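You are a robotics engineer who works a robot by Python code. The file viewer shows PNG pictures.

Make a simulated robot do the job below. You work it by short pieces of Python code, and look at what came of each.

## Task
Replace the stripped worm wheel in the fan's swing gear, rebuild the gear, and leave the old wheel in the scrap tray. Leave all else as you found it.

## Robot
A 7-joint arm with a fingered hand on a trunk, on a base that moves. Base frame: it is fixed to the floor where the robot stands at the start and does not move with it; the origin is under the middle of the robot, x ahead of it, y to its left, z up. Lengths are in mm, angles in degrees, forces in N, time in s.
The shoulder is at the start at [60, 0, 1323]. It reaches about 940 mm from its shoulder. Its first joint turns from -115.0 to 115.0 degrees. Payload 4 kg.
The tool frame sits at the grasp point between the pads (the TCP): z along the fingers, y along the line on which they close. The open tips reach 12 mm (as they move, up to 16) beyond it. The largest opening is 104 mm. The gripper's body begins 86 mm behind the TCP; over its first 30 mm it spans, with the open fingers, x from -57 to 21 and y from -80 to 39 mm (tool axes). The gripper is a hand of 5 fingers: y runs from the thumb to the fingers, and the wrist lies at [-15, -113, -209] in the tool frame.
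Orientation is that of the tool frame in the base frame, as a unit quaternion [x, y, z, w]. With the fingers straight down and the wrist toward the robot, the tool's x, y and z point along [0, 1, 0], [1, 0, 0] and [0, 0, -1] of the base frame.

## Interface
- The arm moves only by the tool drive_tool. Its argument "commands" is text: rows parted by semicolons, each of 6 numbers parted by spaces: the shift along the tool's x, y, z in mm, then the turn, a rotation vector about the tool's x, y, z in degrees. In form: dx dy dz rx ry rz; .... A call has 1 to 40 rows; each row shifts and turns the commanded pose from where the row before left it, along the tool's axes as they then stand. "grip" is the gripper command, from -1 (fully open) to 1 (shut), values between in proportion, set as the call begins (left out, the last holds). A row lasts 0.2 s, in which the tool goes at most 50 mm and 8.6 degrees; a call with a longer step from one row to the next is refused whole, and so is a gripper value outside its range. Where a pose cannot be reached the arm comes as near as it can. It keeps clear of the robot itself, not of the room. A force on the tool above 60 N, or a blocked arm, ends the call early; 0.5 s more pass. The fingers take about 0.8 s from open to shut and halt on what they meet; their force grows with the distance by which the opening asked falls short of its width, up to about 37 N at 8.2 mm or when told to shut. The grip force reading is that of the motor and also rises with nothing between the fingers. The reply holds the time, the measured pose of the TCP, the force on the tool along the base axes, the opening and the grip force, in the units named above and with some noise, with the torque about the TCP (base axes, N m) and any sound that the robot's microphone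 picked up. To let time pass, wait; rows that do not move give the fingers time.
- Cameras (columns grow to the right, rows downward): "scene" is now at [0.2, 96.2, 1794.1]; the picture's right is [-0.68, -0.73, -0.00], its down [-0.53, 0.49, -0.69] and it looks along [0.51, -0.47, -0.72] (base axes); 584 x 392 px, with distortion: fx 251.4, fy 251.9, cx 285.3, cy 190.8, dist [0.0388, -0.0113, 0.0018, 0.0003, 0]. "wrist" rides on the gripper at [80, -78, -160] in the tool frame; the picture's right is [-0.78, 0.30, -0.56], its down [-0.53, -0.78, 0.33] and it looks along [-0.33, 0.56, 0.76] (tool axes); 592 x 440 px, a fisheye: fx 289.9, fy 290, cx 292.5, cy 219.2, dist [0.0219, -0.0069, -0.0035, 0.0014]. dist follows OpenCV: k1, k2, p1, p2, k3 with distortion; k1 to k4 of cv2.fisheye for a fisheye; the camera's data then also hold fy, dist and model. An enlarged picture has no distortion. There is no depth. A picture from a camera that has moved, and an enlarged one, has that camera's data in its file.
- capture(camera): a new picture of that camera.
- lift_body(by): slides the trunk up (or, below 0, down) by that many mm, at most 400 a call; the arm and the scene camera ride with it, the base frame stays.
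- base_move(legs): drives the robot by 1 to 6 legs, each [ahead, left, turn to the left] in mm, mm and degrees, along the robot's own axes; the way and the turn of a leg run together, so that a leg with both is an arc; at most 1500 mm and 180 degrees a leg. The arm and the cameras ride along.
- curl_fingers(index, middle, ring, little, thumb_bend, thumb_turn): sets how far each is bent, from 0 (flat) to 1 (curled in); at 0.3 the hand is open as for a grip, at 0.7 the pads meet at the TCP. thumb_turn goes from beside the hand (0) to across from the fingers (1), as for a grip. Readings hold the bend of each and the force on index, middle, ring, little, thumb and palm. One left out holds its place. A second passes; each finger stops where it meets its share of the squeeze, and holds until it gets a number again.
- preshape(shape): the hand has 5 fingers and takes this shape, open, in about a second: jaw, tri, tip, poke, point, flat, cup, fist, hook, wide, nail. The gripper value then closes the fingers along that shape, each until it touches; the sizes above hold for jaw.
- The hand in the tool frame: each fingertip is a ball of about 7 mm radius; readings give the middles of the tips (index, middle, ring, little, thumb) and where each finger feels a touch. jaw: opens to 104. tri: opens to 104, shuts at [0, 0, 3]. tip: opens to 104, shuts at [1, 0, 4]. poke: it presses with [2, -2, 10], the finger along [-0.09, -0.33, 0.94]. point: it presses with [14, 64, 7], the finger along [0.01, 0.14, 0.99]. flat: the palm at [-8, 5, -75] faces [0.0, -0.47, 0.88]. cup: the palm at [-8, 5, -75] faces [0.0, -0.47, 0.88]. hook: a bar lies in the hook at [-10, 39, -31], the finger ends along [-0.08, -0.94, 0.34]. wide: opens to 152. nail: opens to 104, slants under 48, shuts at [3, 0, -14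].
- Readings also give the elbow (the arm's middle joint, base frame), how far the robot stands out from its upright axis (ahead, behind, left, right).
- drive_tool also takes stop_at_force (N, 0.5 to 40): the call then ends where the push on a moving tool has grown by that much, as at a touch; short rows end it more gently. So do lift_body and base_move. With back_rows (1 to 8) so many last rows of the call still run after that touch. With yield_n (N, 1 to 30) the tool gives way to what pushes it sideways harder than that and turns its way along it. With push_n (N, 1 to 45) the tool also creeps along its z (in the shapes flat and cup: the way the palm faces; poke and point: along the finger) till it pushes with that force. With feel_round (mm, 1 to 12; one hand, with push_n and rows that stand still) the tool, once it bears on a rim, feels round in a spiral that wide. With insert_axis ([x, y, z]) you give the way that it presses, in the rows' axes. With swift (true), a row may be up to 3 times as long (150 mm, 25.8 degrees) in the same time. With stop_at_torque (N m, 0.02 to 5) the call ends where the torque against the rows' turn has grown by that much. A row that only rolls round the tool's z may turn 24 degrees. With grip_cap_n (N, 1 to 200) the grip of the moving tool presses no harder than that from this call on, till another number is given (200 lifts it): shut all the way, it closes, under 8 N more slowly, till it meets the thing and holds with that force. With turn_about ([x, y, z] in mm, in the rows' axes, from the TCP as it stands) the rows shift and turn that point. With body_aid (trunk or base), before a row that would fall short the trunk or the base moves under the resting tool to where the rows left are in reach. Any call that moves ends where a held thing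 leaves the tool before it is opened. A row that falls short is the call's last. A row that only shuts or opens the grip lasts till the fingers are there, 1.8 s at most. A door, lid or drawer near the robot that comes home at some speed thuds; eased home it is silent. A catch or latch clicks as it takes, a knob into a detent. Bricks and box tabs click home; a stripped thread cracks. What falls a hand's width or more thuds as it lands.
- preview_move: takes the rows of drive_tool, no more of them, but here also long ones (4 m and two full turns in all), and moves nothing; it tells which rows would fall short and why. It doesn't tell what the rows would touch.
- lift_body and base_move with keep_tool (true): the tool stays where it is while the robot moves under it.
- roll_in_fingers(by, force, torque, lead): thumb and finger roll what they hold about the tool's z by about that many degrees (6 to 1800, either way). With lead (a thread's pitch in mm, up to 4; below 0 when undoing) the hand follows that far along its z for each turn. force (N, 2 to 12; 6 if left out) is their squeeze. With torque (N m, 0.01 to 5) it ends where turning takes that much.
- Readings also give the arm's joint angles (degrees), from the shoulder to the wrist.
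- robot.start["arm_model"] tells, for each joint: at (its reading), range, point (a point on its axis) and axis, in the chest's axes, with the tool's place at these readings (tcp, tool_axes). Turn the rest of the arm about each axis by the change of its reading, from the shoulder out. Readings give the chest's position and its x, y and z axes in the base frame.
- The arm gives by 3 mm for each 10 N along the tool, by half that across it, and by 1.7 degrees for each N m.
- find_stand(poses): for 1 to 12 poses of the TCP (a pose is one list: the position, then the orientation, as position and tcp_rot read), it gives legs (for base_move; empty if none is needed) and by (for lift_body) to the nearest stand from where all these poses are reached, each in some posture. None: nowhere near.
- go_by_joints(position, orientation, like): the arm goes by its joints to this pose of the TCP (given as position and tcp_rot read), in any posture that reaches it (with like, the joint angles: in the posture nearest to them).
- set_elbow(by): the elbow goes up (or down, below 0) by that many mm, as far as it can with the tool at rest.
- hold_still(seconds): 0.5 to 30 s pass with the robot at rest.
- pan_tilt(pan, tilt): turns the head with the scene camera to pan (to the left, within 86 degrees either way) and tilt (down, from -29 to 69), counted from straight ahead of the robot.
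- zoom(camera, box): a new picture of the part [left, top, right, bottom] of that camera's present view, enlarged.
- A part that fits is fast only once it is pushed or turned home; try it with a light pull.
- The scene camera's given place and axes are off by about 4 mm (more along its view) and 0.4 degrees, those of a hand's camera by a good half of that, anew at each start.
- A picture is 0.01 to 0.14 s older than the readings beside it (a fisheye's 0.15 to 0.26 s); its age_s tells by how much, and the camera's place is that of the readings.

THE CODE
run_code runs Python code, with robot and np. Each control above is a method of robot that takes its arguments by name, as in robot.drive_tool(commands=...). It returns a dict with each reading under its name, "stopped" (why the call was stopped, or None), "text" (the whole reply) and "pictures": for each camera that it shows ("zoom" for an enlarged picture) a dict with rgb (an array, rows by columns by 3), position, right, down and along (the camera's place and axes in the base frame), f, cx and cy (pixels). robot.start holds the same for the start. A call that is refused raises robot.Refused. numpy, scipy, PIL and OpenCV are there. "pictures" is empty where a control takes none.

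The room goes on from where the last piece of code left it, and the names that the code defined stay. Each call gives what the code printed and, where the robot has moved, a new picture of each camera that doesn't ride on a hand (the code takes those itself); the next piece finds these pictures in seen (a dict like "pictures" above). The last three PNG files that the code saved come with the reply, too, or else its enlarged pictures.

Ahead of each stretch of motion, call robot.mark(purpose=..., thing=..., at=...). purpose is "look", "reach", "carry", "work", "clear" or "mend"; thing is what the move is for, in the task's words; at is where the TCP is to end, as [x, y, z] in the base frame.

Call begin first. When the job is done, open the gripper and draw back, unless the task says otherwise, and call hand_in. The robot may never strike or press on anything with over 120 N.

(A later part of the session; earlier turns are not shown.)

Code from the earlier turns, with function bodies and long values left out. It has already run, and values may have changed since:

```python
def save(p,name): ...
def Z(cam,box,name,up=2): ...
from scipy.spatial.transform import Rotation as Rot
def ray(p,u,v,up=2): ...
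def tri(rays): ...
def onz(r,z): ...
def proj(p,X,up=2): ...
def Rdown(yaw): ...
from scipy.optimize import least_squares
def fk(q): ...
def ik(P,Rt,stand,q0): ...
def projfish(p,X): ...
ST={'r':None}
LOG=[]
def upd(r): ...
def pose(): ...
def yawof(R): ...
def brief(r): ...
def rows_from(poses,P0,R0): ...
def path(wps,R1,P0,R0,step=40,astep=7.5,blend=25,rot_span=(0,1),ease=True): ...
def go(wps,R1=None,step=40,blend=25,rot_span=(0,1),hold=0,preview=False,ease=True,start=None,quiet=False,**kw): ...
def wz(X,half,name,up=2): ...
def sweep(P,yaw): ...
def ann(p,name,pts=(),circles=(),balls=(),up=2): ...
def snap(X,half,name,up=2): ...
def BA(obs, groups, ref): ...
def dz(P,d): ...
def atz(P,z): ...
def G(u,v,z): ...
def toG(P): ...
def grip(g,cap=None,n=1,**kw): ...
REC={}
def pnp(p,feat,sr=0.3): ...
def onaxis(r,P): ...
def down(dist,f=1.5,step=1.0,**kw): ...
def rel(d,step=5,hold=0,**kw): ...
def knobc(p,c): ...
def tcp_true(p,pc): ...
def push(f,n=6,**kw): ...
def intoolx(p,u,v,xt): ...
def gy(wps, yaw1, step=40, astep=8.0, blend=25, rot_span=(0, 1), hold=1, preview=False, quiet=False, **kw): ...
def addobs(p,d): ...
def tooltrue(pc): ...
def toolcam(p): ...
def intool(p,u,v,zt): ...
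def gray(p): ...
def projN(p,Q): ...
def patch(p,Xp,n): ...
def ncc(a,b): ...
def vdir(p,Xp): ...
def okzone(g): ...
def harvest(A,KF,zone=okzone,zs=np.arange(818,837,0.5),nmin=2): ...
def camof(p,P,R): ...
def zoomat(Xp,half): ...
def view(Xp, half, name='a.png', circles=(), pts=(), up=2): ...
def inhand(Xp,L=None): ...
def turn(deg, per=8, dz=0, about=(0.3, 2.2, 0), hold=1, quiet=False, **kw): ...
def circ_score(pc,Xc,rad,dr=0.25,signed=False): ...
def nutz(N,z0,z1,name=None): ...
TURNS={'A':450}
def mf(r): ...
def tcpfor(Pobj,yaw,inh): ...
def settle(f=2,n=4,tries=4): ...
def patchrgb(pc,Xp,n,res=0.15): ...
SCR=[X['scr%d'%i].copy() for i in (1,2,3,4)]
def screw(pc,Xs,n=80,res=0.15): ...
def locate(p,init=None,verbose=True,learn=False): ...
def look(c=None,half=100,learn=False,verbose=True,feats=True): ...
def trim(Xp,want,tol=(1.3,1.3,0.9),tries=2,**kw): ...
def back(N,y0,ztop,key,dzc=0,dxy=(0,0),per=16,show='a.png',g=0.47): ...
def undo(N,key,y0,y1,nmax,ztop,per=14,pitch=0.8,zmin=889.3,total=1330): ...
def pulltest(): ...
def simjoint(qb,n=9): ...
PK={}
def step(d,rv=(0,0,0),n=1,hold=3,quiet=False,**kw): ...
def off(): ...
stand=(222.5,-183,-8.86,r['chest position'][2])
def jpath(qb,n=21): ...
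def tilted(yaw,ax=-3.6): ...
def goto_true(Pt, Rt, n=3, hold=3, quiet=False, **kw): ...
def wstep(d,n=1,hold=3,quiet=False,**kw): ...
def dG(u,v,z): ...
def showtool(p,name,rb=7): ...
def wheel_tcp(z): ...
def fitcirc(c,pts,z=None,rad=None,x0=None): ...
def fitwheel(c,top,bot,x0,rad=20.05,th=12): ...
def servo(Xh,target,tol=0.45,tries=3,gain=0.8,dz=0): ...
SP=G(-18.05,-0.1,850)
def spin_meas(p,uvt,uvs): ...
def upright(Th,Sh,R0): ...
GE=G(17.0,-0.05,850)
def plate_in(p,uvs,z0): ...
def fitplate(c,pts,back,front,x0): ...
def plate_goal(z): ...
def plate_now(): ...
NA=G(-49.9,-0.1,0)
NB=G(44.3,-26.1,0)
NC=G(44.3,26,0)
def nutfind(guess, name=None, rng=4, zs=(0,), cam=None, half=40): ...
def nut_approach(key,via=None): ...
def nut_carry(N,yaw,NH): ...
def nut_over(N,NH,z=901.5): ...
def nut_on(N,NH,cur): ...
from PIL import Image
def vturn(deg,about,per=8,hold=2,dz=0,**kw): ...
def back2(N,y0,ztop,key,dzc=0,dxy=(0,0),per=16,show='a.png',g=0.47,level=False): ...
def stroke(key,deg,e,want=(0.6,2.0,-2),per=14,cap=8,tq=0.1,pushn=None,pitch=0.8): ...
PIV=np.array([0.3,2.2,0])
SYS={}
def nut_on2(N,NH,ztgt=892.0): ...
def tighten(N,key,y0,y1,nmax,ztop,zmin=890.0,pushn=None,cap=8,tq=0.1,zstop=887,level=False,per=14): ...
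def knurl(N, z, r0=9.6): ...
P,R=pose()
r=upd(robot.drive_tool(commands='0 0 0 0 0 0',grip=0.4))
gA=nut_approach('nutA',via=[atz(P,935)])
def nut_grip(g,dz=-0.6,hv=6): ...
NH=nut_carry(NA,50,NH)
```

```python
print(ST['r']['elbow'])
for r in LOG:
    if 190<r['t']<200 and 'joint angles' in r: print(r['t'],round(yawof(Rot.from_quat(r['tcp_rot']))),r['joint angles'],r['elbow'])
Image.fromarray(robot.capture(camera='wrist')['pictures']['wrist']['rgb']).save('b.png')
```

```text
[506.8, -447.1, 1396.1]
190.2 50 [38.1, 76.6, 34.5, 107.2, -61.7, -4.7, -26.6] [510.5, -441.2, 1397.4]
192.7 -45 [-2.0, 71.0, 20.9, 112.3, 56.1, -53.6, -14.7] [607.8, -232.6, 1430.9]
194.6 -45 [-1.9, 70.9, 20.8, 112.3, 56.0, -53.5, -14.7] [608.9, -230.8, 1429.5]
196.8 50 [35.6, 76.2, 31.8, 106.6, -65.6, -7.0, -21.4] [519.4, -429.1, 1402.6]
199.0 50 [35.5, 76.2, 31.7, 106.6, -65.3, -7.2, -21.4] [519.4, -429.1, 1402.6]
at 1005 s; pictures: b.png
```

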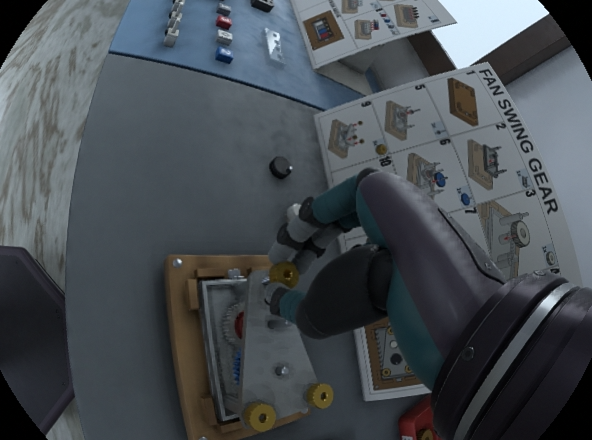

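```python
P,R=pose(); print(stand); sweep(P,50)
L=ST['L']
p=view(atz(NA,880),22,'a.png',circles=[(atz(NA,876.2),3.0),(atz(NA,881),2.5),(atz(SP,876.2),3.4)],up=1)
p=view(atz(GE,880),70,'b.png',circles=[(atz(GE,876.2),3.4),(atz(NB,889.3),9.35),(atz(NC,889.5),9.35),(atz(NB,889.3),3.6),(atz(NC,889.5),3.6)],up=2)
```

```text
(222.5, -183, -8.86, 1327.4)
   [-48. 102. -60. 107. -39. -89.  48.] margin 26.0 [ 547.   26. 1257.]
   [ -48.  102.  -60.  107.  141.   89. -132.] margin 23.0 [ 547.   26. 1257.]
   [-31.  81. -40. 107. -56. -69.  30.] margin 45.0 [ 601.  -60. 1382.]
   [ -31.   81.  -40.  107.  124.   69. -150.] margin 22.0 [ 601.  -60. 1382.]
   [-13.  71. -20. 107. -66. -51.  19.] margin 45.0 [ 611. -168. 1444.]
   [ -13.   71.  -20.  107.  114.   51. -161.] margin 11.0 [ 611. -168. 1444.]
   [  6.  68.   0. 107. -72. -35.   9.] margin 45.0 [ 595. -272. 1461.]
   [   6.   68.    0.  107.  108.   35. -171.] margin 1.0 [ 595. -272. 1461.]
   [ 24.  71.  20. 107. -75. -18.  -2.] margin 45.0 [ 558. -372. 1444.]
   [ 24.  71.  20. 107. 105.  18. 178.] margin -6.0 [ 558. -372. 1444.]
   [  43.   81.   40.  107.   45.   -3. -138.] margin 34.0 [ 497. -461. 1383.]
   [  43.   81.   40.  107. -135.    3.   42.] margin 29.0 [ 497. -461. 1383.]
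   [ 60. 102.  60. 107.  74. -29. 172.] margin -0.0 [ 407. -510. 1257.]
   [  60.  102.   60.  107. -106.   29.   -8.] margin 45.0 [ 407. -510. 1258.]
at 1005 s; pictures: a.png, b.png
```

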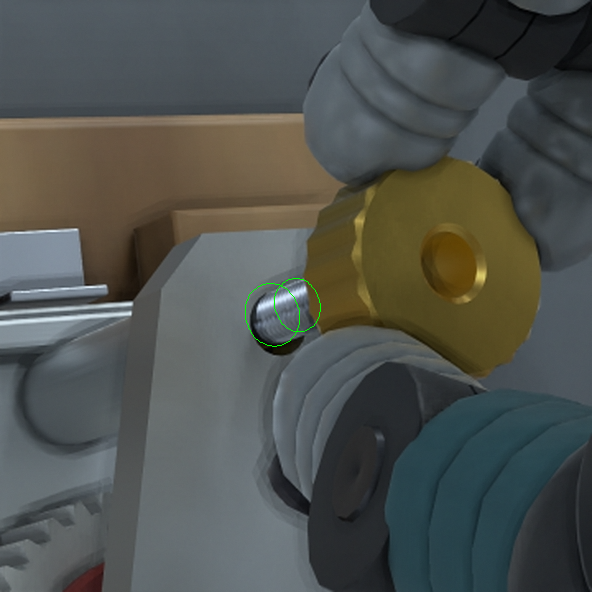

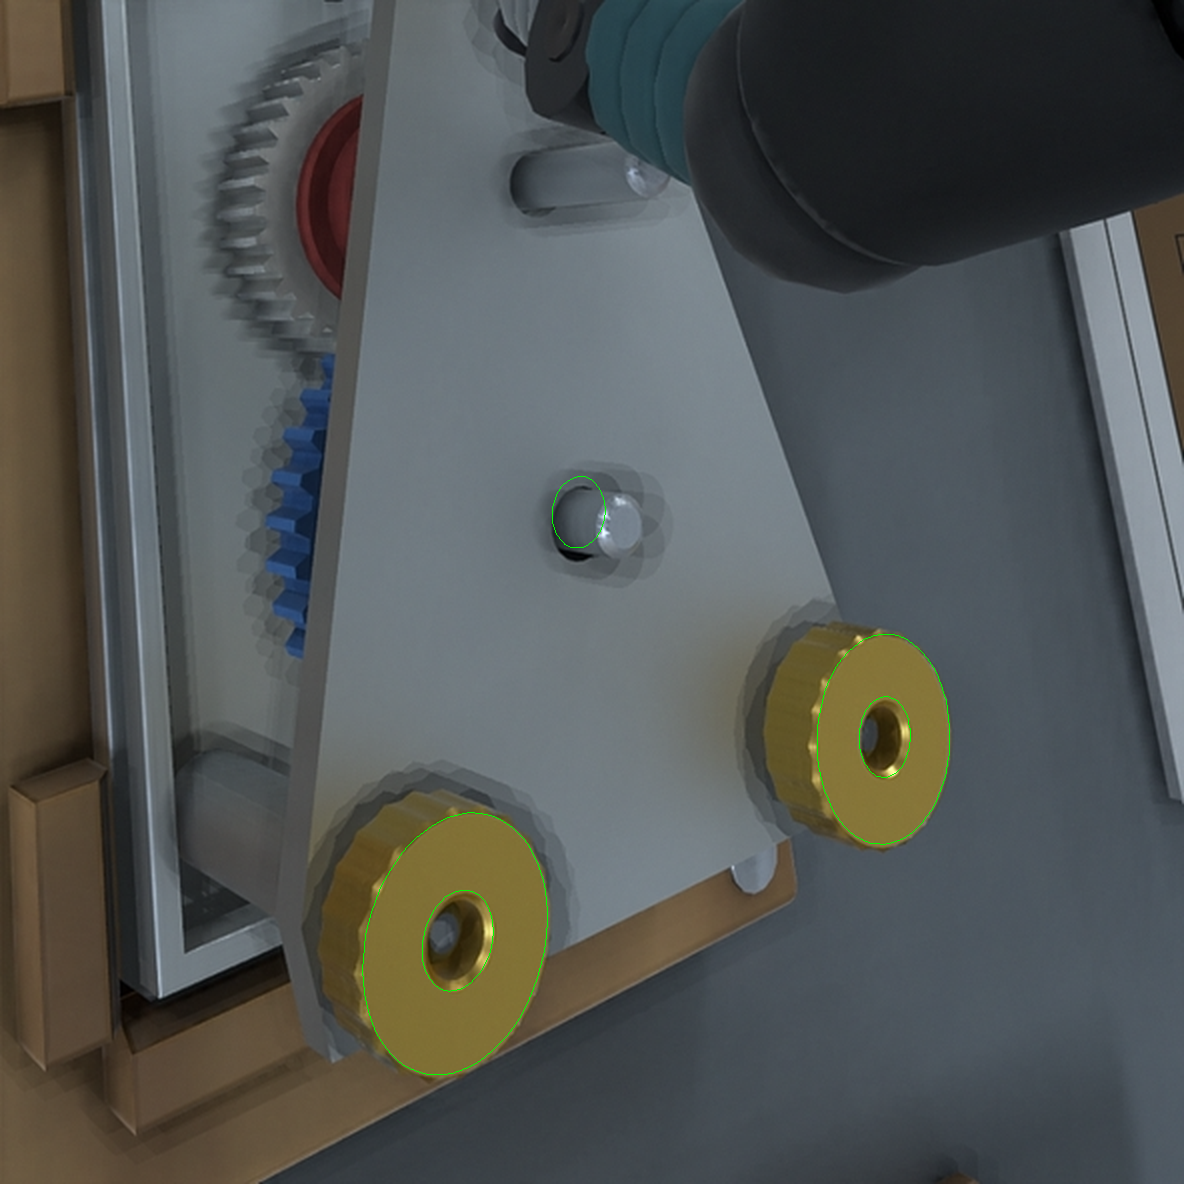

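```python
robot.mark(purpose='carry',thing='thumb nut',at=list(atz(NA,891)))
r=upd(robot.set_elbow(by=60)); brief(r); print(r['joint angles'],r['elbow'])
import time; time.sleep(0.4)
L=look(); g,e,s=nutfind(L['Pt']+L['Rt'].apply(NH),'a.png',rng=2,cam=L,half=50); print('nut',toG(g),e,round(s,1))
p=view(atz(NA,880),22,'b.png',circles=[(atz(NA,876.2),3.0),(atz(NA,881),2.5)],up=1)
```

```text
t 1007.0 P [690.7, -185.0, 903.9] yaw 50.1 tilt(0.8,0.9) F [0.1, -0.6, 0.4] T [-0.01, -0.05, 0.0] w 13.4 gf 6.9 ff [3.0, 2.4, 0.0, 0.0, 5.8, 0.0] stop None
    {'touch': [[5.8, 6.0, 3.0], [-6.1, 7.7, 2.8], None, None, [-0.5, -10.0, 3.2]]}
[18.4, 69.2, 13.0, 106.8, -74.3, -25.5, 1.3] [574.6, -342.2, 1453.9]
loc scr 1 n=11/37 G [-50.84   1.36 903.45] true-read [ 2.47  2.7  -0.45] rot [ 0.11  0.01 -0.15]
look scr 1 res 0.0 G [-50.84   1.36 903.45] true-read [ 2.47  2.7  -0.45] rot [ 0.03 -0.01 -0.02]
nut [-50.14   1.14 903.77] [-0.18 -0.71 -0.34] 6.7
at 1007 s; pictures: scene, a.png, b.png
```

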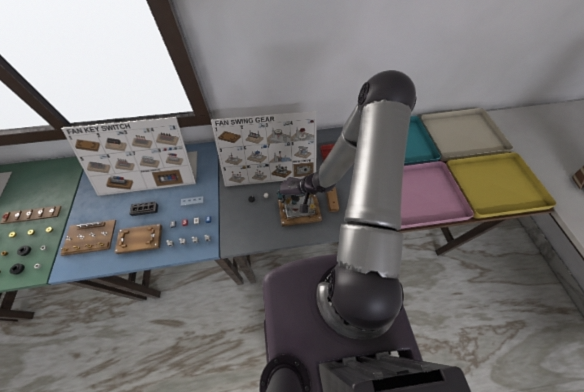

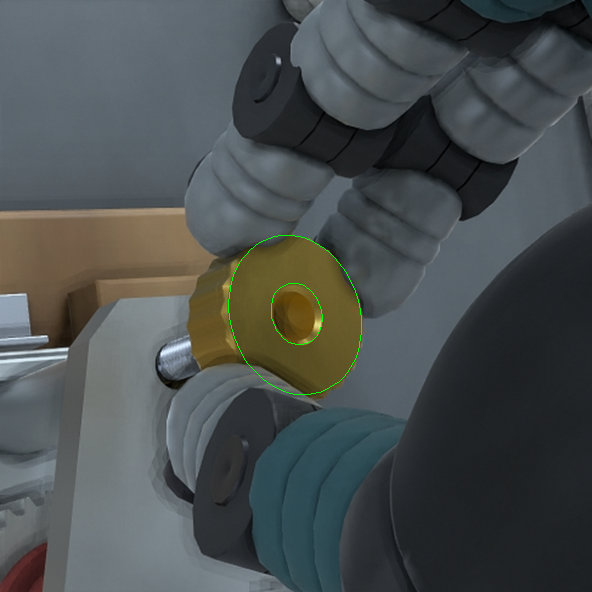

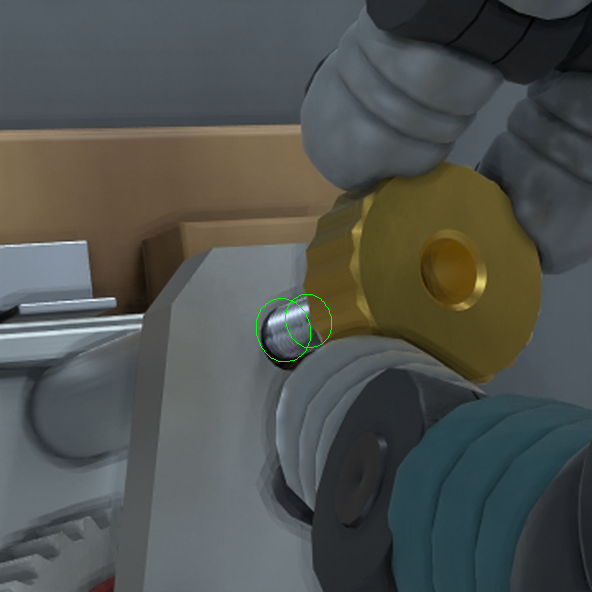

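```python
look0=look
NT=[atz(NB,889.3),atz(NC,889.5)]
def look(c=None,half=100,learn=False,verbose=True,feats=True):
    P0,R0=pose(); pf=robot.capture(camera='wrist')['pictures']['wrist']
    def zm(Xp,h):
        u,v=projfish(pf,Xp)
        if not (4<u<588 and 4<v<436): return None
        u=min(max(u,h),592-h); v=min(max(v,h),440-h)
        p=robot.zoom(camera='wrist',box=[int(u-h),int(v-h),int(u+h),int(v+h)])['pictures']['zoom']; p['P'],p['R']=P0,R0; return p
    def pr(x): return P0+x[:3],Rot.from_rotvec(np.radians(x[3:]))*R0
    zs=[(S,zm(S,32),0) for S in SCR]+[(S,zm(S,36),1) for S in NT]; zs=[a for a in zs if a[1] is not None]; x=np.zeros(6)
    for S,p,k in zs:
        if k: gray(p)
    for it in range(2):
        ob=[]
        for S,p,k in zs:
            q=camof(p,*pr(x))
            if (S-q['position'])@q['along']<=0: continue
            if k==0:
                o=screw(q,S,n=90)
                if o: ob.append((S,p,np.array(projN(q,o[0])),0.08))
            else:
                sc=lambda c,a,b: circ_score(q,c,3.6,a)+circ_score(q,c,9.35,b)
                rg=5 if it==0 else 1.5
                b=max((sc(S+[a,b,0],0.4,0.5),a,b) for a in np.arange(-rg,rg+.1,0.5) for b in np.arange(-rg,rg+.1,0.5)); g=S+[b[1],b[2],0]
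                b=max((sc(g+[a,b,0],0.12,0.2),a,b) for a in np.arange(-.6,.61,0.15) for b in np.arange(-.6,.61,0.15)); g=g+[b[1],b[2],0]
                if b[0]>6.5: ob.append((S,p,np.array(projN(q,g)),0.2))
        def rs(x,w=True):
            out=[]
            for S,p,uv,sg in ob:
                q=camof(p,*pr(x)); out+=list((toG(onz(ray(q,uv[0],uv[1],up=1),S[2]))[:2]-toG(S)[:2])/(sg if w else 1))
            return np.array(out)
        if ob: x=least_squares(lambda x:np.r_[rs(x),x[:3]/2.5,x[3:]/0.2],x,loss='soft_l1').x
    P,R=pr(x); L={'P':P0,'R':R0,'Pt':P,'Rt':R,'ns':len(ob)}
    ST['L']=L
    if verbose: print('look n',len(ob),[o[3] for o in ob],'res',np.abs(rs(x,False)).max().round(2) if ob else None,'G',toG(L['Pt']),'true-read',L['Pt']-P0,'rot',x[3:])
    return L
L=look(); g,e,s=nutfind(L['Pt']+L['Rt'].apply(NH),None,rng=2,cam=L,half=50); print('nut',toG(g),e,round(s,1))
if L['ns']>=2 and np.linalg.norm(toG(g)[:2]-[-50.14,1.14])<1.2:
    NH=e; m=nut_on2(NA,NH)
else: view(atz(NA,880),22,'a.png',circles=[(atz(NA,876.2),3.0),(atz(NA,881),2.5)],up=1)
```

```text
look n 3 [0.08, 0.2, 0.2] res 0.03 G [-51.03   1.09 903.75] true-read [ 2.23  2.92 -0.15] rot [ 0.06 -0.06 -0.13]
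nut [-50.3    0.72 904.08] [-0.06 -0.81 -0.35] 6.8
t 1009.6 P [690.1, -184.1, 892.1] yaw 50.1 tilt(0.8,0.9) F [0.6, 1.3, -0.4] T [0.0, -0.01, 0.02] w 13.5 gf 6.9 ff [3.8, 2.9, 0.0, 0.0, 5.0, 0.0] stop stopped in row 10: the force on the tool changed by as much as was asked; the commanded pose now lies on the row's line, as far along as the tool got
    {'mean force': [1.13, 0.74, -0.46], 'touch': [[5.9, 5.5, 3.3], [-5.4, 9.0, 3.2], None, None, [0.9, -9.7, 3.0]], "joints allow a turn about the tool's z of": [360.0, -280.0], 'stopped in row 10': "the force on the tool changed by as much as was asked; the commanded pose now lies on the row's line, as far along as the tool got"}
nut at [-49.83   0.47 891.99]
seen [7.47, 893.1, 0.0] [ 0.45 -1.02 -1.47]
at 1010 s; pictures: scene, a.png
```

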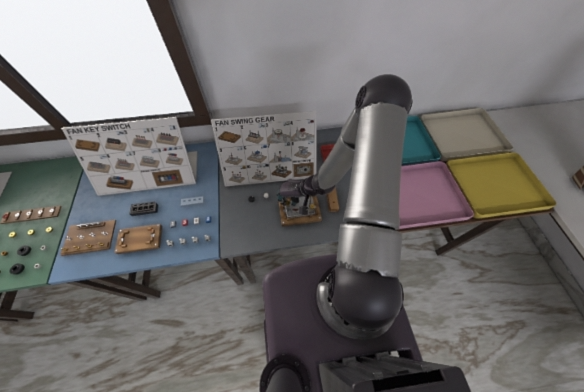

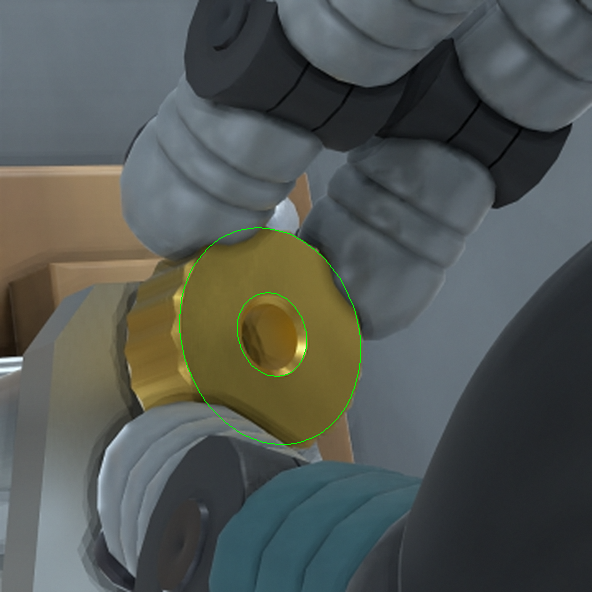

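```python
robot.mark(purpose='work',thing='thumb nut',at=list(atz(NA,890)))
r=vturn(-94,[0.4,-0.3,0],push_n=1.5,stop_at_torque=0.12); TURNS['Ain']=94
print(r['joint angles'])
L=look(); m=nutz(NA,890,895,'a.png'); print(m, inhand(atz(NA,m[1])))
```

```text
t 1012.7 P [692.0, -182.8, 891.7] yaw -43.9 tilt(1.0,-1.2) F [4.7, 0.0, 1.3] T [0.02, -0.01, 0.02] w 13.0 gf 7.1 ff [6.4, 3.2, 0.0, 0.0, 4.7, 0.0] stop None
    {'mean force': [3.75, -0.25, 1.51], 'touch': [[5.9, 8.1, 3.9], [-6.0, 9.1, 3.2], None, None, [0.4, -7.7, 2.9]], "joints allow a turn about the tool's z of": [290.0, -360.0]}
[-11.5, 71.0, 11.5, 111.1, 56.1, -48.3, -7.6]
look n 2 [0.08, 0.08] res 0.02 G [-48.95  -0.69 890.48] true-read [-1.14 -1.07 -1.22] rot [-0.    0.08  0.32]
[6.94, 892.2, -0.2] [ 1.11 -0.02 -1.72]
at 1013 s; pictures: scene, a.png
```

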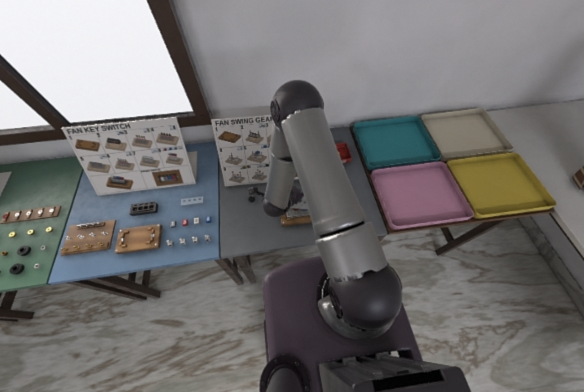

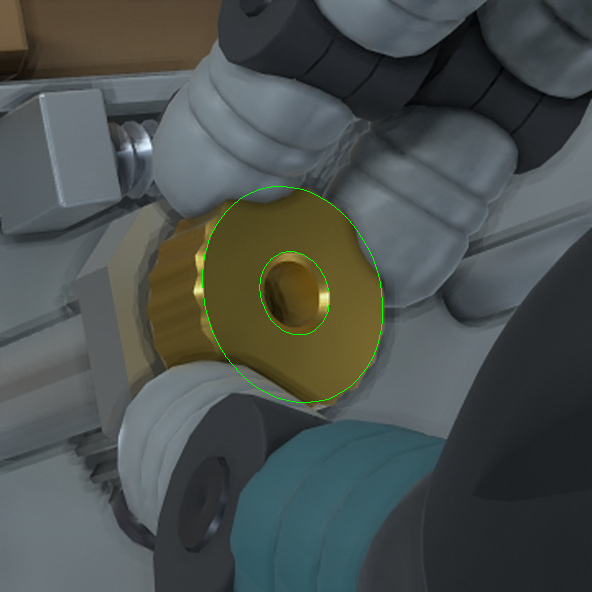

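```python
SYS['Ain']=np.zeros(3)
res=tighten(NA,'Ain',50,-45,1,892.2,level=True,pushn=1.5); print(res)
if res[0]=='more': res=tighten(NA,'Ain',50,-45,2,res[1]); print(res,ST['r']['joint angles'])
```

```text
back: top [7.53, 892.7, 0.0] hand [ 0.3  2.7 -1.3] z 891.4 d [-0.7  2.1 -0.1] 3 yaw 50 
Ain 189 t1021 yaw-45 F[4.1 1.6 1.2] T[-0.02, -0.07, 0.06] w13.9 gf8.3 tz[4.2, 4.2, 1.8] j[13, 57, -48]  
  end: top [7.4, 892.0, -0.2] hand [-0.1  1.1 -2.1] z 889.9
('more', 892.0)
  back: top [7.75, 892.7, 0.0] hand [-0.1  2.1 -2.2] z 890.4 d [-0.3  0.6 -0.2] 3 yaw 50 
Ain 284 t1029 yaw-45 F[ 3.2 -1.6 -0.1] T[-0.02, -0.05, 0.05] w11.8 gf8.2 tz[4.9, 3.7, 1.8] j[14, 56, -48]  
  end: top [7.48, 892.0, -0.4] hand [ 0.6  1.4 -2.7] z 889.3
  back: top [6.97, 892.5, 0.2] hand [ 0.3  1.1 -1.9] z 890.6 d [0.6 0.7 0.3] 3 yaw 50 
Ain 379 t1038 yaw-45 F[ 5.7 -1.9  0. ] T[-0.06, -0.05, 0.05] w13.0 gf8.3 tz[3.9, 4.8, 2.0] j[14, 57, -48]  
  end: top [6.87, 891.7, -0.2] hand [-0.6  1.4 -1.3] z 890.4
('more', 891.7) [-9.4, 70.5, 13.5, 111.2, 57.0, -48.1, -9.2]
at 1037 s; pictures: scene, a.png
```

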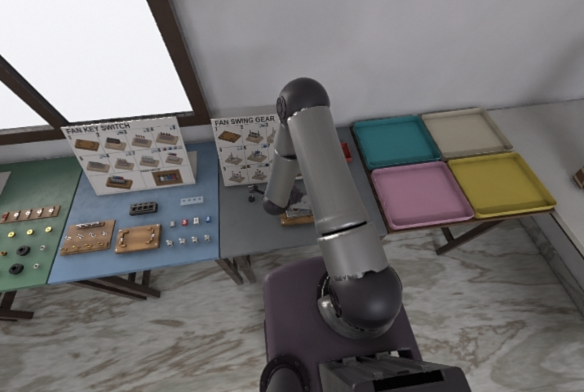

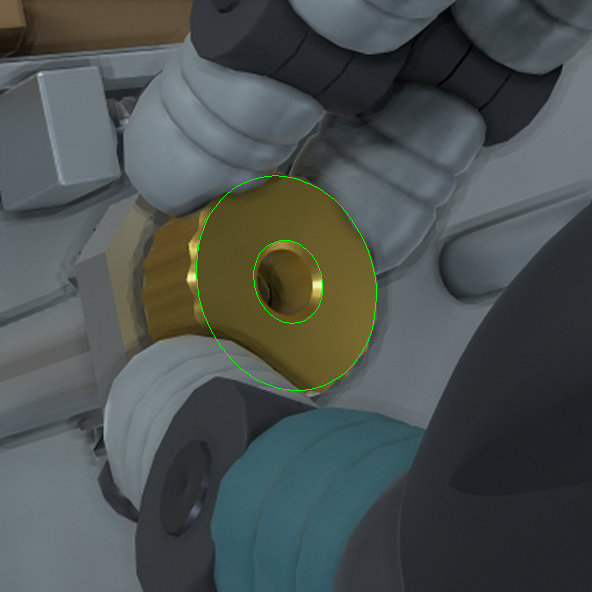

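```python
FF={'Ain':np.array([1.3,-0.3])}
def stroke(key,deg,e,want=(0.6,2.0,-2),per=14,cap=8,tq=0.1,pushn=None,pitch=0.8):
    d=(np.array(e)-np.array(want))*0.85
    if np.linalg.norm(d[:2])>1.3 or abs(d[2])>1.0:
        r=upd(robot.drive_tool(commands='%.2f %.2f %.2f 0 0 0; 0 0 0 0 0 0; 0 0 0 0 0 0; 0 0 0 0 0 0'%tuple(d),grip=1,grip_cap_n=cap))
        if r['gripper_force']<cap*0.6: r=upd(robot.drive_tool(commands='0 0 0 0 0 0; 0 0 0 0 0 0',grip=1,grip_cap_n=cap))
    else:
        r=upd(robot.drive_tool(commands='0 0 0 0 0 0',grip=1,grip_cap_n=cap))
    if 'touch' not in r or r['width']<8.5: print('bad grip'); brief(r); return None
    y=y0=yawof(pose()[1]); ff=FF.get(key,np.zeros(2)); n=int(np.ceil(abs(deg)/per)); rows=[]
    for i in range(n):
        d=Rdown(y).inv().apply([ff[0]/n,ff[1]/n,pitch*deg/360/n]); rows.append('%.3f %.3f %.3f 0 0 %.3f'%(d[0],d[1],d[2],-deg/n)); y+=deg/n
    r=upd(robot.drive_tool(commands='; '.join(rows+['0 0 0 0 0 0']*2),turn_about=list(PIV),stop_at_torque=tq))
    y1=yawof(pose()[1]); ST['yaw_now']=y1; TURNS[key]=TURNS.get(key,0)+round(y0-y1); FF[key]=np.clip(ff+0.12*mf(r)[:2],-2.5,2.5)
    tz=[t[2] for t in r.get('touch',[]) if t]
    print('%s %d t%.0f yaw%.0f F%s T%s w%.1f gf%.1f tz%s j%s %s %s'%(key,TURNS[key],r['t'],y1,mf(r).round(1),r['wrist_torque'],r['width'],r['gripper_force'],tz,[round(r['joint angles'][i]) for i in (2,4,5)],r.get('heard',''),r['stopped'] or ''))
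    return r
res=tighten(NA,'Ain',50,-45,6,891.7,zmin=889.9); print(res,ST['r']['joint angles'],FF)
```

```text
back: top [8.02, 892.3, 0.0] hand [ 0.4  2.3 -3.5] z 888.8 d [-0.4 -0.6 -1.3] 3 yaw 50 
Ain 474 t1045 yaw-45 F[ 0.5 -2.  -0.2] T[0.0, -0.02, 0.05] w10.8 gf7.9 tz[3.8, 3.8, 3.4] j[13, 57, -48]  
  end: top [7.48, 891.4, -0.4] hand [ 0.5  1.5 -3.1] z 888.3
  back: top [7.23, 892.1, 0.0] hand [ 3.1  0.3 -1.3] z 890.8 d [0.7 0.2 1.4] 3 yaw 50 
Ain 569 t1054 yaw-45 F[3.7 1.  0.2] T[0.02, -0.02, 0.01] w13.6 gf8.2 tz[4.2, 4.0, 1.9] j[14, 57, -49]  
  end: top [6.97, 891.2, -0.2] hand [-0.4  2.5 -2. ] z 889.2
  back: top [7.95, 891.8, 0.0] hand [ 1.2  3.6 -1.7] z 890.1 d [-0.8 -1.  -0. ] 3 yaw 50 
Ain 664 t1064 yaw-45 F[ 1.  -1.1 -0.2] T[-0.02, -0.01, 0.04] w13.3 gf8.0 tz[2.6, 4.1, 2.3] j[15, 56, -50]  
  end: top [7.09, 891.1, -0.2] hand [-0.6  1.1 -1.9] z 889.2
  back: top [7.42, 891.7, 0.0] hand [ 0.5  1.4 -1.9] z 889.8 d [-1.7  0.6 -0.1] 3 yaw 50 
Ain 759 t1072 yaw-45 F[ 0.2 -0.3  0.4] T[0.01, -0.01, 0.01] w14.9 gf6.1 tz[2.9, 3.8, 2.0] j[18, 57, -51]  
  end: top [7.32, 890.9, -0.4] hand [-1.1  0.8 -1.9] z 889.0
  back: top [6.97, 891.5, 0.0] hand [ 2.2  1.8 -1.5] z 890.0 d [-2.3  0.2  0.2] 3 yaw 50 
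Ain 854 t1081 yaw-45 F[4.4 2.2 0.3] T[0.03, -0.03, 0.04] w13.6 gf8.2 tz[4.1, 4.0, 2.3] j[19, 56, -52]  
  end: top [6.65, 890.8, -0.2] hand [-1.9  0.8 -1.6] z 889.3
  back: top [7.54, 891.3, 0.0] hand [-1.5  2.9 -2.4] z 888.8 d [-3.5 -0.1 -0.1] 3 yaw 50 
Ain 949 t1091 yaw-45 F[-1.8  1.8 -0.7] T[0.01, 0.01, 0.02] w12.8 gf8.0 tz[3.9, 3.3, 3.1] j[18, 56, -52]  
  end: top [7.14, 890.6, -0.4] hand [ 0.1  1.4 -0.6] z 890.0
('more', 890.6) [-4.1, 71.9, 18.3, 111.1, 55.5, -51.7, -12.9] {'Ain': array([ 2.26, -0.12])}
at 1091 s; pictures: scene, a.png
```

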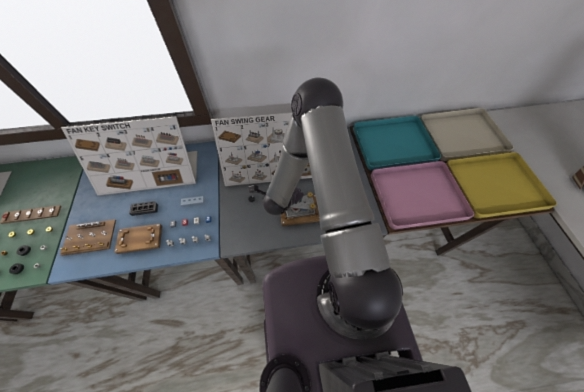

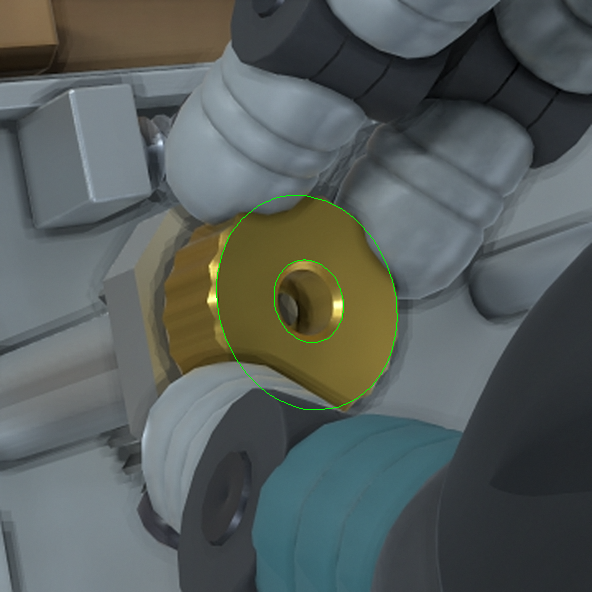

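```python
res=tighten(NA,'Ain',50,-45,5,890.6,zmin=889.8); print(res,ST['r']['joint angles'],FF)
```

```text
back: top [6.82, 891.1, 0.0] hand [ 2.8  1.5 -0.6] z 890.5 d [-0.7  0.7 -0.5] 3 yaw 50 
Ain 1044 t1100 yaw-45 F[ 2.8 -0.4 -0.4] T[-0.03, 0.01, -0.01] w12.1 gf7.6 tz[3.9, 5.2, 2.5] j[19, 56, -53]  
  end: top [7.14, 890.2, -0.2] hand [-0.8  1.5 -1.1] z 889.1
  back: top [6.76, 890.9, 0.0] hand [ 0.   2.  -0.5] z 890.4 d [-2.2  0.5  0. ] 3 yaw 50 
Ain 1139 t1108 yaw-45 F[ 1.1 -1.9 -0. ] T[-0.01, 0.0, 0.05] w15.1 gf8.2 tz[3.3, 4.0, 1.5] j[19, 56, -53]  
  end: top [6.81, 889.8, 0.0] hand [-0.8  1.5 -0.9] z 888.9
  back: top [7.11, 890.8, 0.0] hand [-1.2  0.5 -1.5] z 889.3 d [-2.   0.4 -0. ] 3 yaw 50 
Ain 1234 t1118 yaw-45 F[ 0.3 -0.3 -0. ] T[-0.04, -0.01, -0.01] w12.1 gf5.6 tz[2.8, 4.0, 3.3] j[18, 56, -52]  
  end: top [6.85, 890.1, -0.2] hand [-0.5  1.2 -1. ] z 889.1
  back: top [7.23, 890.5, 0.0] hand [ 2.6  3.2 -0.3] z 890.2 d [-1.7 -0.4  0.1] 3 yaw 50 
Ain 1329 t1126 yaw-45 F[-0.7 -2.7  0.2] T[-0.03, 0.0, 0.03] w13.6 gf8.0 tz[3.7, 4.4, 1.6] j[19, 55, -52]  
  end: top [7.41, 890.0, -0.2] hand [ 0.4  0.2 -1.5] z 888.5
  back: top [7.32, 890.4, 0.0] hand [ 0.7 -0.6 -0.2] z 890.2 d [-2.2  2.   0.5] 3 yaw 50 
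Ain 1424 t1134 yaw-45 F[4.3 0.8 0. ] T[0.05, -0.01, 0.06] w10.1 gf8.2 tz[3.0, 5.3, 3.0] j[19, 56, -52]  
  end: top [6.71, 889.6, -0.2] hand [-1.4  0.9 -0.7] z 888.9
('more', 889.6) [-3.8, 72.3, 19.1, 110.6, 56.3, -52.5, -13.4] {'Ain': array([ 2.5 , -0.66])}
at 1134 s; pictures: scene, a.png
```

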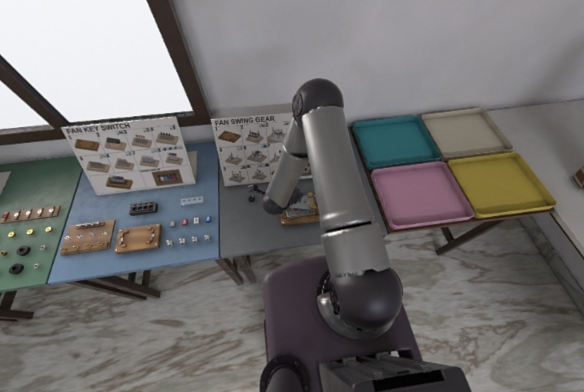

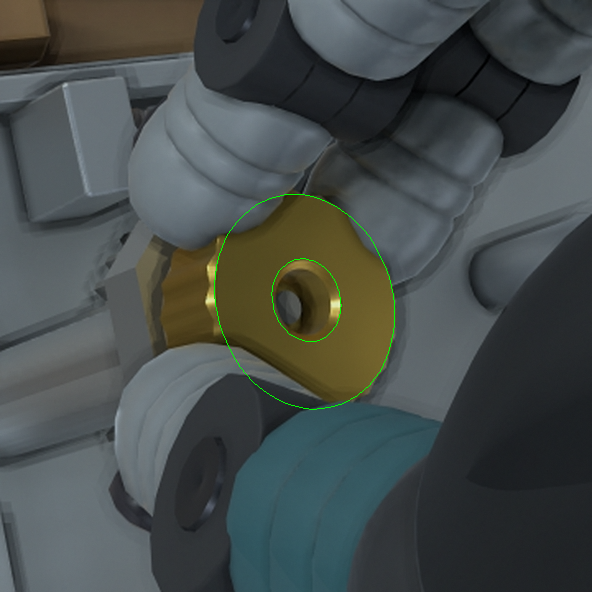

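```python
res=tighten(NA,'Ain',50,-45,4,889.7,zmin=889.6,cap=12,tq=0.11); print(res,ST['r']['joint angles'],FF); brief(ST['r'])
```

```text
back: top [7.87, 890.1, 0.0] hand [-0.2  3.8 -0.6] z 889.5 d [-3.9 -0.6 -0.3] 3 yaw 50 
Ain 1519 t1145 yaw-45 F[-0.9  2.3  0.6] T[-0.01, -0.02, 0.02] w11.8 gf12.1 tz[4.2, 3.3, 2.5] j[19, 56, -52]  
  end: top [6.74, 889.4, -0.2] hand [-0.2  1.1 -0.7] z 888.7
  back: top [7.05, 890.0, 0.0] hand [ 1.8  2.6 -0.3] z 889.7 d [-2.   0.4 -0.1] 3 yaw 50 
Ain 1614 t1154 yaw-45 F[1.6 2.7 0.3] T[-0.01, -0.06, 0.09] w13.0 gf11.9 tz[3.6, 4.2, 1.9] j[20, 55, -53]  
  end: top [7.08, 889.1, -0.4] hand [-1.4  1.  -0.7] z 888.4
  back: top [6.99, 889.9, 0.0] hand [ 0.6  2.4 -0.5] z 889.4 d [-3.1  0.2  0.2] 3 yaw 50 
Ain 1680 t1163 yaw-16 F[1.7 5.1 0.5] T[0.02, -0.01, 0.11] w10.3 gf12.1 tz[3.2, 5.6, 1.6] j[14, 24, -47]  stopped in row 6: the torque grew by the amount asked; the commanded pose is now the measured one
  end: top [4.92, 889.2, -0.2] hand [-4.6  2.5 -0.1] z 889.1
('stop', 889.2) [1.0, 70.8, 14.5, 116.2, 23.6, -47.4, -15.6] {'Ain': array([2.5 , 0.55])}
t 1163.2 P [689.5, -179.0, 890.7] yaw -16.3 tilt(0.2,0.6) F [1.7, 5.1, 0.5] T [0.02, -0.01, 0.11] w 10.3 gf 12.1 ff [5.4, 8.6, 0.0, 0.0, 7.8, 0.0] stop stopped in row 6: the torque grew by the amount asked; the commanded pose is now the measured one
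    {'touch': [[3.7, 6.2, 3.2], [-7.9, 12.5, 5.6], None, None, [-0.4, -5.0, 1.6]], "joints allow a turn about the tool's z of": [320.0, -60.0], 'stopped in row 6': 'the torque grew by the amount asked; the commanded pose is now the measured one'}
at 1163 s; pictures: scene, a.png
```

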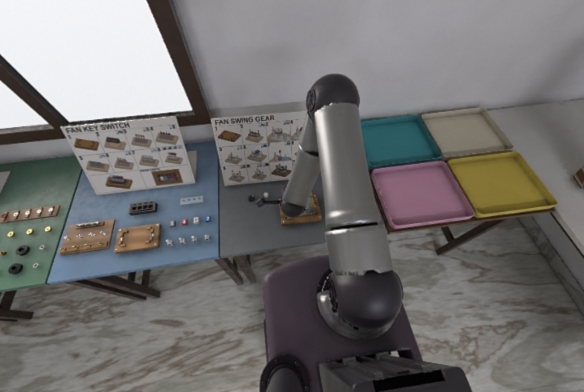

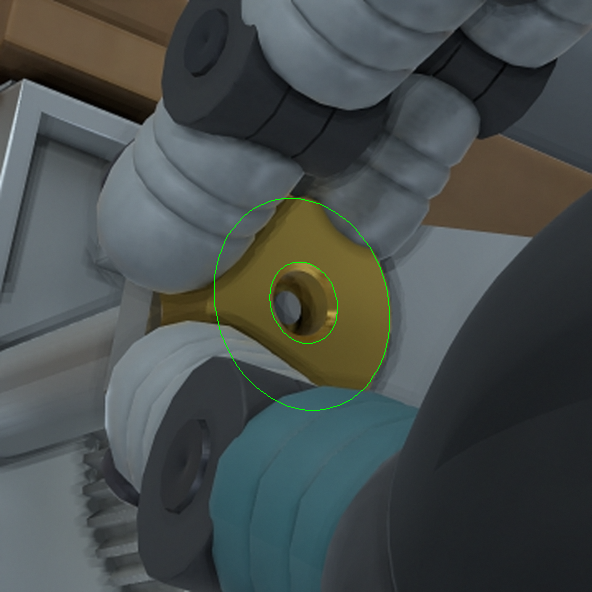

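```python
P,R=pose()
robot.mark(purpose='clear',thing='thumb nut',at=list(atz(P,930)))
r=upd(robot.drive_tool(commands='0 0 0 0 0 0',grip=0.45)); brief(r)
p=robot.zoom(camera='scene',box=[215,110,325,195])['pictures']['zoom']; Image.fromarray(p['rgb']).resize((p['rgb'].shape[1]*2,p['rgb'].shape[0]*2),Image.LANCZOS).save('a.png')
Image.fromarray(robot.capture(camera='wrist')['pictures']['wrist']['rgb']).save('b.png')
print([k for k in REC]); 
for k in REC:
    v=REC[k]
    if 'knob' in k or 'crank' in k:
        print(k,type(v), (v[0] if isinstance(v,tuple) and not isinstance(v[0],dict) else (v if isinstance(v,np.ndarray) else '')))
import os; print([f for f in os.listdir('.') if f.endswith('.png')])
```

```text
t 1166.2 P [688.7, -179.3, 890.3] yaw -16.1 tilt(0.2,0.6) F [-0.1, -0.3, 0.3] T [-0.02, 0.04, 0.03] w 28.8 gf 0.1 ff [0.1, 0.1, 0.0, 0.0, 0.0, 0.0] stop None
    {'mean force': [0.33, 0.41, -0.05], "joints allow a turn about the tool's z of": [320.0, -60.0]}
['knob_seat', 'knob_park', 'crank_seat', 'crank_seat_nail', 'crank_park', 'nutA_seat', 'nutA_park', 'nutA_pic', 'nutB_park', 'nutB_pic', 'nutC_park', 'nutC_pic', 'plate_seat', 'plate_park', 'plate_pic', 'gear_seat', 'gear_park', 'sp_seat', 'sp_park', 'clutch_park']
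knob_seat <class 'tuple'> [ 687.7 -214.5  913.9]
knob_park <class 'tuple'> [ 791.7 -111.8  820.9]
crank_seat <class 'tuple'> [ 682.5 -250.5  889.8]
crank_seat_nail <class 'tuple'> [ 683.2 -251.9  870.7]
crank_park <class 'tuple'> [797.1 -51.8 792.2]
['a.png', 'c.png', 'b.png']
at 1166 s; pictures: scene, a.png, b.png
```

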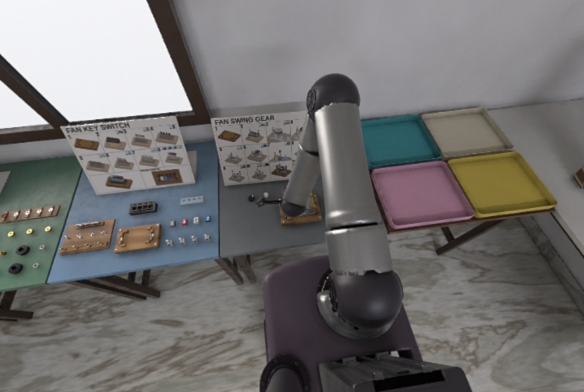

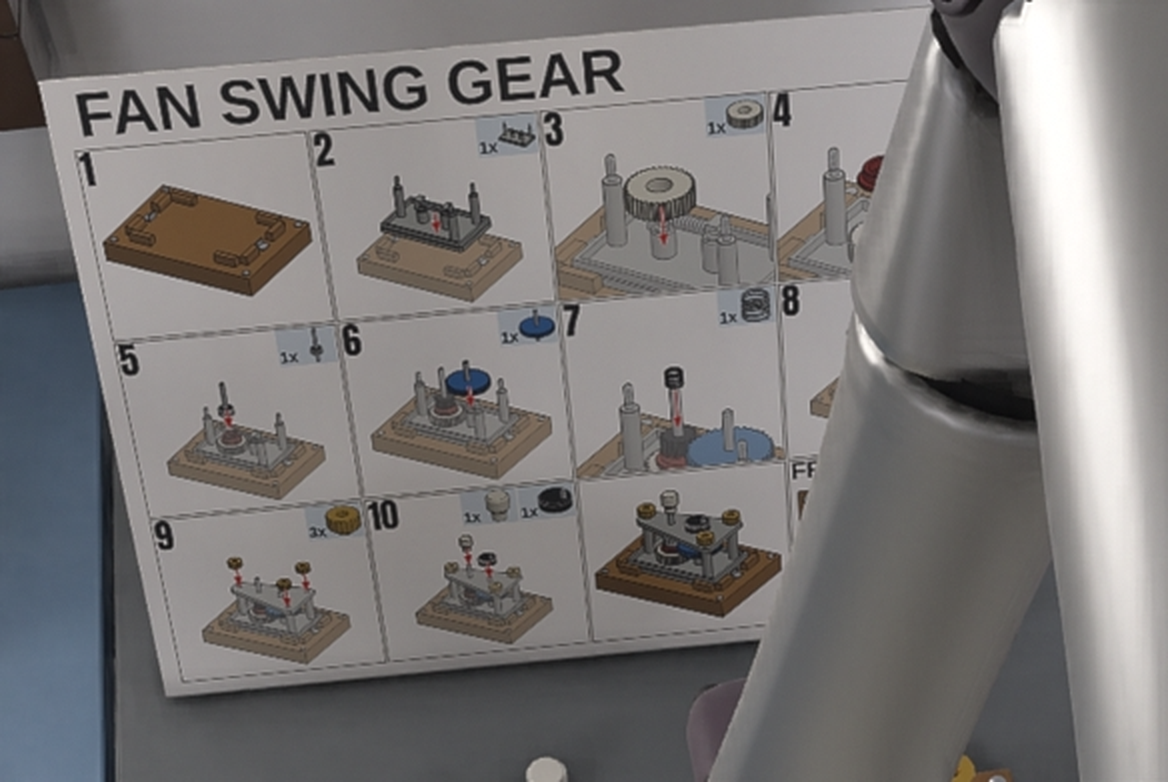

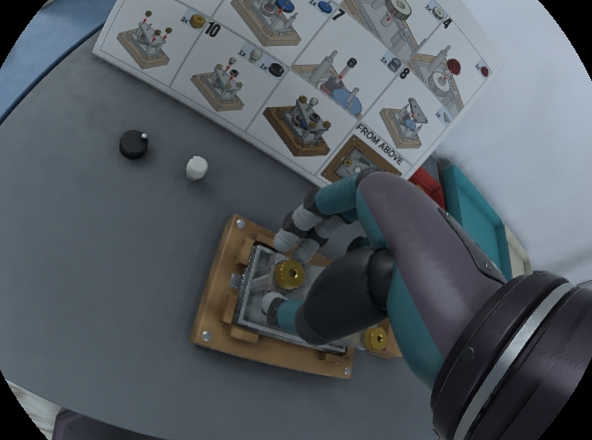

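```python
for r in LOG:
    if r['t']<112:
        R=Rot.from_quat(r['tcp_rot']); g=toG(np.array(r['position']))
        print(r['t'],r.get('shape'),g.round(1),round(yawof(R)),r.get('mean force',r['contact_force']),'gf',r['gripper_force'],'w',r['width'],(r['stopped'] or '')[:30],r.get('heard',''))
L=look(); print(PK)
C0=atz(PK['crank'],813.3) if 'crank' in PK else G(-200.2,84.1,813.3)
p=view(C0,22,'a.png',circles=[(C0,14)],up=1)
K0=G(-134.3,87,826.3); p=view(K0-[0,0,10],22,'b.png',circles=[(K0,9)],up=1)
```

```text
4.3 jaw [ 392.9 -221.3 1105.3] -9 [0.07, 0.15, -0.14] gf 0.0 w 103.7  
5.2 tip [ 392.9 -221.4 1105.4] -9 [-0.6, -0.2, -0.5] gf 0.1 w 103.1  
9.3 tip [100.9 -20.2 985. ] -9 [-0.2, 0.2, -0.6] gf 0.1 w 45.6  
12.9 tip [-15.6  -3.3 979.7] -9 [-1.1, -1.1, -0.4] gf 0.1 w 45.6  
13.4 tip [-15.4  -3.4 979.7] -9 [-0.27, -0.16, 0.13] gf 0.1 w 45.6  
14.6 tip [-19.4  -1.1 927.8] -9 [-0.4, 0.6, 0.3] gf 0.0 w 45.6  
15.7 tip [-18.    0.8 914.2] -9 [0.2, 0.0, -0.8] gf 0.1 w 30.1  
17.4 tip [-18.2   0.7 913.9] -9 [-0.18, 0.04, 0.23] gf 15.6 w 13.2  
18.4 tip [-18.3  -1.2 914.9] -8 [0.7, -0.9, -7.0] gf 18.0 w 12.2  
20.1 tip [-18.1   3.1 939.9] -9 [0.4, 0.5, -0.1] gf 17.9 w 12.3  pop
22.5 tip [-134.5   88.7  834. ] -9 [1.1, -0.7, 0.4] gf 18.5 w 12.4  
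25.9 tip [-135.1   88.2  821. ] -8 [-1.0, -0.3, -0.9] gf 18.0 w 11.4 stopped in row 15: the force o 
26.5 tip [-135.1   88.2  821. ] -8 [-0.02, 0.11, 0.14] gf 18.1 w 10.7  
27.8 tip [-135.2   88.1  821.2] -8 [-0.08, -0.36, 0.14] gf 5.2 w 12.1  
29.1 tip [-135.2   88.3  820.9] -9 [0.3, -0.7, 1.0] gf 5.3 w 13.0 stopped in row 4: the force on 
30.5 tip [-135.3   89.1  820. ] -8 [0.03, 0.11, 0.35] gf 0.1 w 43.1  
33.1 tip [ 17.1  -0.7 905.3] -9 [0.3, 0.4, -0.3] gf 0.1 w 43.0  
34.8 tip [ 16.1  -0.2 886.1] -9 [-0.7, 0.9, 8.2] gf 3.2 w 43.6  
35.7 tip [ 16.9  -0.5 887.7] -9 [-0.29, -0.54, 7.59] gf 0.0 w 29.8  
41.5 tip [ 17.1  -0.8 889. ] -9 [-2.24, -3.15, 13.78] gf 13.9 w 11.9  
44.7 tip [ 17.7  -1.7 889.8] -9 [-0.01, -0.17, -0.03] gf 0.1 w 40.0  
45.6 tip [ 18.    1.  890.1] -9 [0.1, 0.1, 0.2] gf 0.1 w 40.0  
47.7 tip [ 18.2   0.9 889.8] -9 [-0.35, 0.26, 0.29] gf 10.4 w 22.0  
49.8 tip [ 17.1  -1.  899.9] -9 [0.5, -0.1, -2.4] gf 15.2 w 22.0  
50.9 tip [ 17.1   0.4 909.4] -9 [0.8, -0.6, -0.1] gf 0.0 w 5.5 stopped in row 3: the held thi 
51.8 nail [ 17.1   0.3 909.3] -9 [0.3, 0.2, -1.3] gf 0.1 w 94.6  
54.1 nail [ 17.1   0.3 909.3] -9 [-0.07, 0.14, -0.13] gf 0.0 w 39.9  
55.8 nail [ 19.7   1.1 879.1] -9 [0.7, -0.3, -0.4] gf 0.1 w 38.7  
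58.5 nail [ 21.    0.5 872.4] -9 [0.1, -0.7, 1.7] gf 0.1 w 40.1 stopped in row 11: the force o 
60.7 nail [ 20.2   3.9 871.4] -9 [0.04, -2.56, 10.4] gf 0.1 w 40.2 stopped in row 7: the force on 
61.6 fingers [ 19.7   3.3 870.5] -9 [-0.57, -0.41, 1.77] gf 0.1 w 39.0  
63.9 fingers [ 20.3   3.3 869.1] -9 [-1.0, -0.7, 12.3] gf 0.0 w 39.5  
64.8 fingers [ 20.7   2.4 869.6] -9 [-0.56, -0.87, 8.04] gf 0.3 w 39.5  
67.2 nail [ 19.5   1.8 870.7] -9 [-0.74, -1.45, 3.46] gf 6.1 w 13.1  
68.8 nail [ 20.8   1.7 881.2] -9 [-0.7, 0.2, -4.8] gf 14.0 w 11.0  
69.9 nail [ 18.7   3.2 892.3] -9 [0.2, -0.8, -0.6] gf 20.1 w 11.0  pop
71.0 nail [ 20.7   1.5 899.9] -9 [0.3, -0.1, -0.8] gf 6.3 w 11.9  
73.8 nail [-196.    84.8  802.4] -9 [-0.5, -0.4, 0.0] gf 5.9 w 11.9  
75.7 nail [-195.1   86.5  797.7] -9 [0.09, -0.1, -0.03] gf 5.8 w 12.7  
77.3 nail [-195.3   84.8  792.2] -8 [-0.11, 0.0, 0.8] gf 5.9 w 13.4  
80.0 nail [-196.8   85.9  869.6] -9 [0.0, -0.6, 0.3] gf 0.0 w 39.0  
80.9 tip [-197.    85.5  869.5] -9 [-0.1, -0.3, 0.8] gf 0.3 w 92.6  
83.2 tip [-48.7  -0.3 902.7] -8 [0.4, -0.1, 0.1] gf 0.1 w 34.2  
84.1 tip [-50.4  -0.2 887.8] -9 [-0.3, 0.3, -0.4] gf 0.0 w 34.0  
110.1 tip [-38.6  -7.  888.8] 129 [-2.25, -1.95, 0.08] gf 17.9 w 1.5 the grip shut on nothing 
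look n 4 [0.08, 0.08, 0.08, 0.2] res 0.14 G [-54.5   -2.3  889.72] true-read [ 1.39  1.16 -0.58] rot [-0.17  0.02 -0.06]
{'nutA': array([723.67, -26.31, 815.6 ]), 'nutB': array([ 680.17, -102.54,  815.6 ]), 'nutC': array([ 734.57, -102.25,  815.6 ]), 'knob': array([ 790.27, -112.46,  826.3 ]), 'crank': array([797.19, -46.92, 813.8 ]), 'pin': array([800.81, -55.06, 822.3 ]), 'wheel': array([680.33,  12.52, 813.3 ]), 'clutch': array([ 561.98, -334.19,  810.39])}
at 1166 s; pictures: a.png, b.png
```

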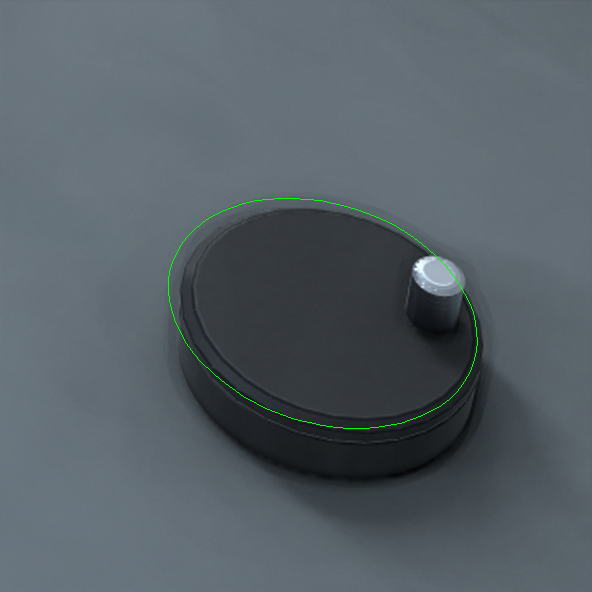

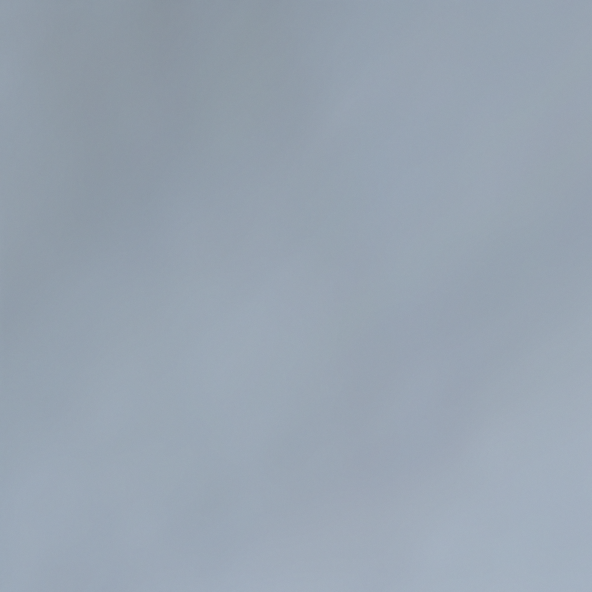

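```python
pf=robot.capture(camera='wrist')['pictures']['wrist']; print(projfish(pf,K0),projfish(pf,K0-[0,0,10]))
p=view(K0-[0,0,10],22,'b.png',circles=[(K0,9)],up=1)
```

```text
[ 645.34 -580.52] [ 637.17 -577.15]
at 1166 s; pictures: b.png
```

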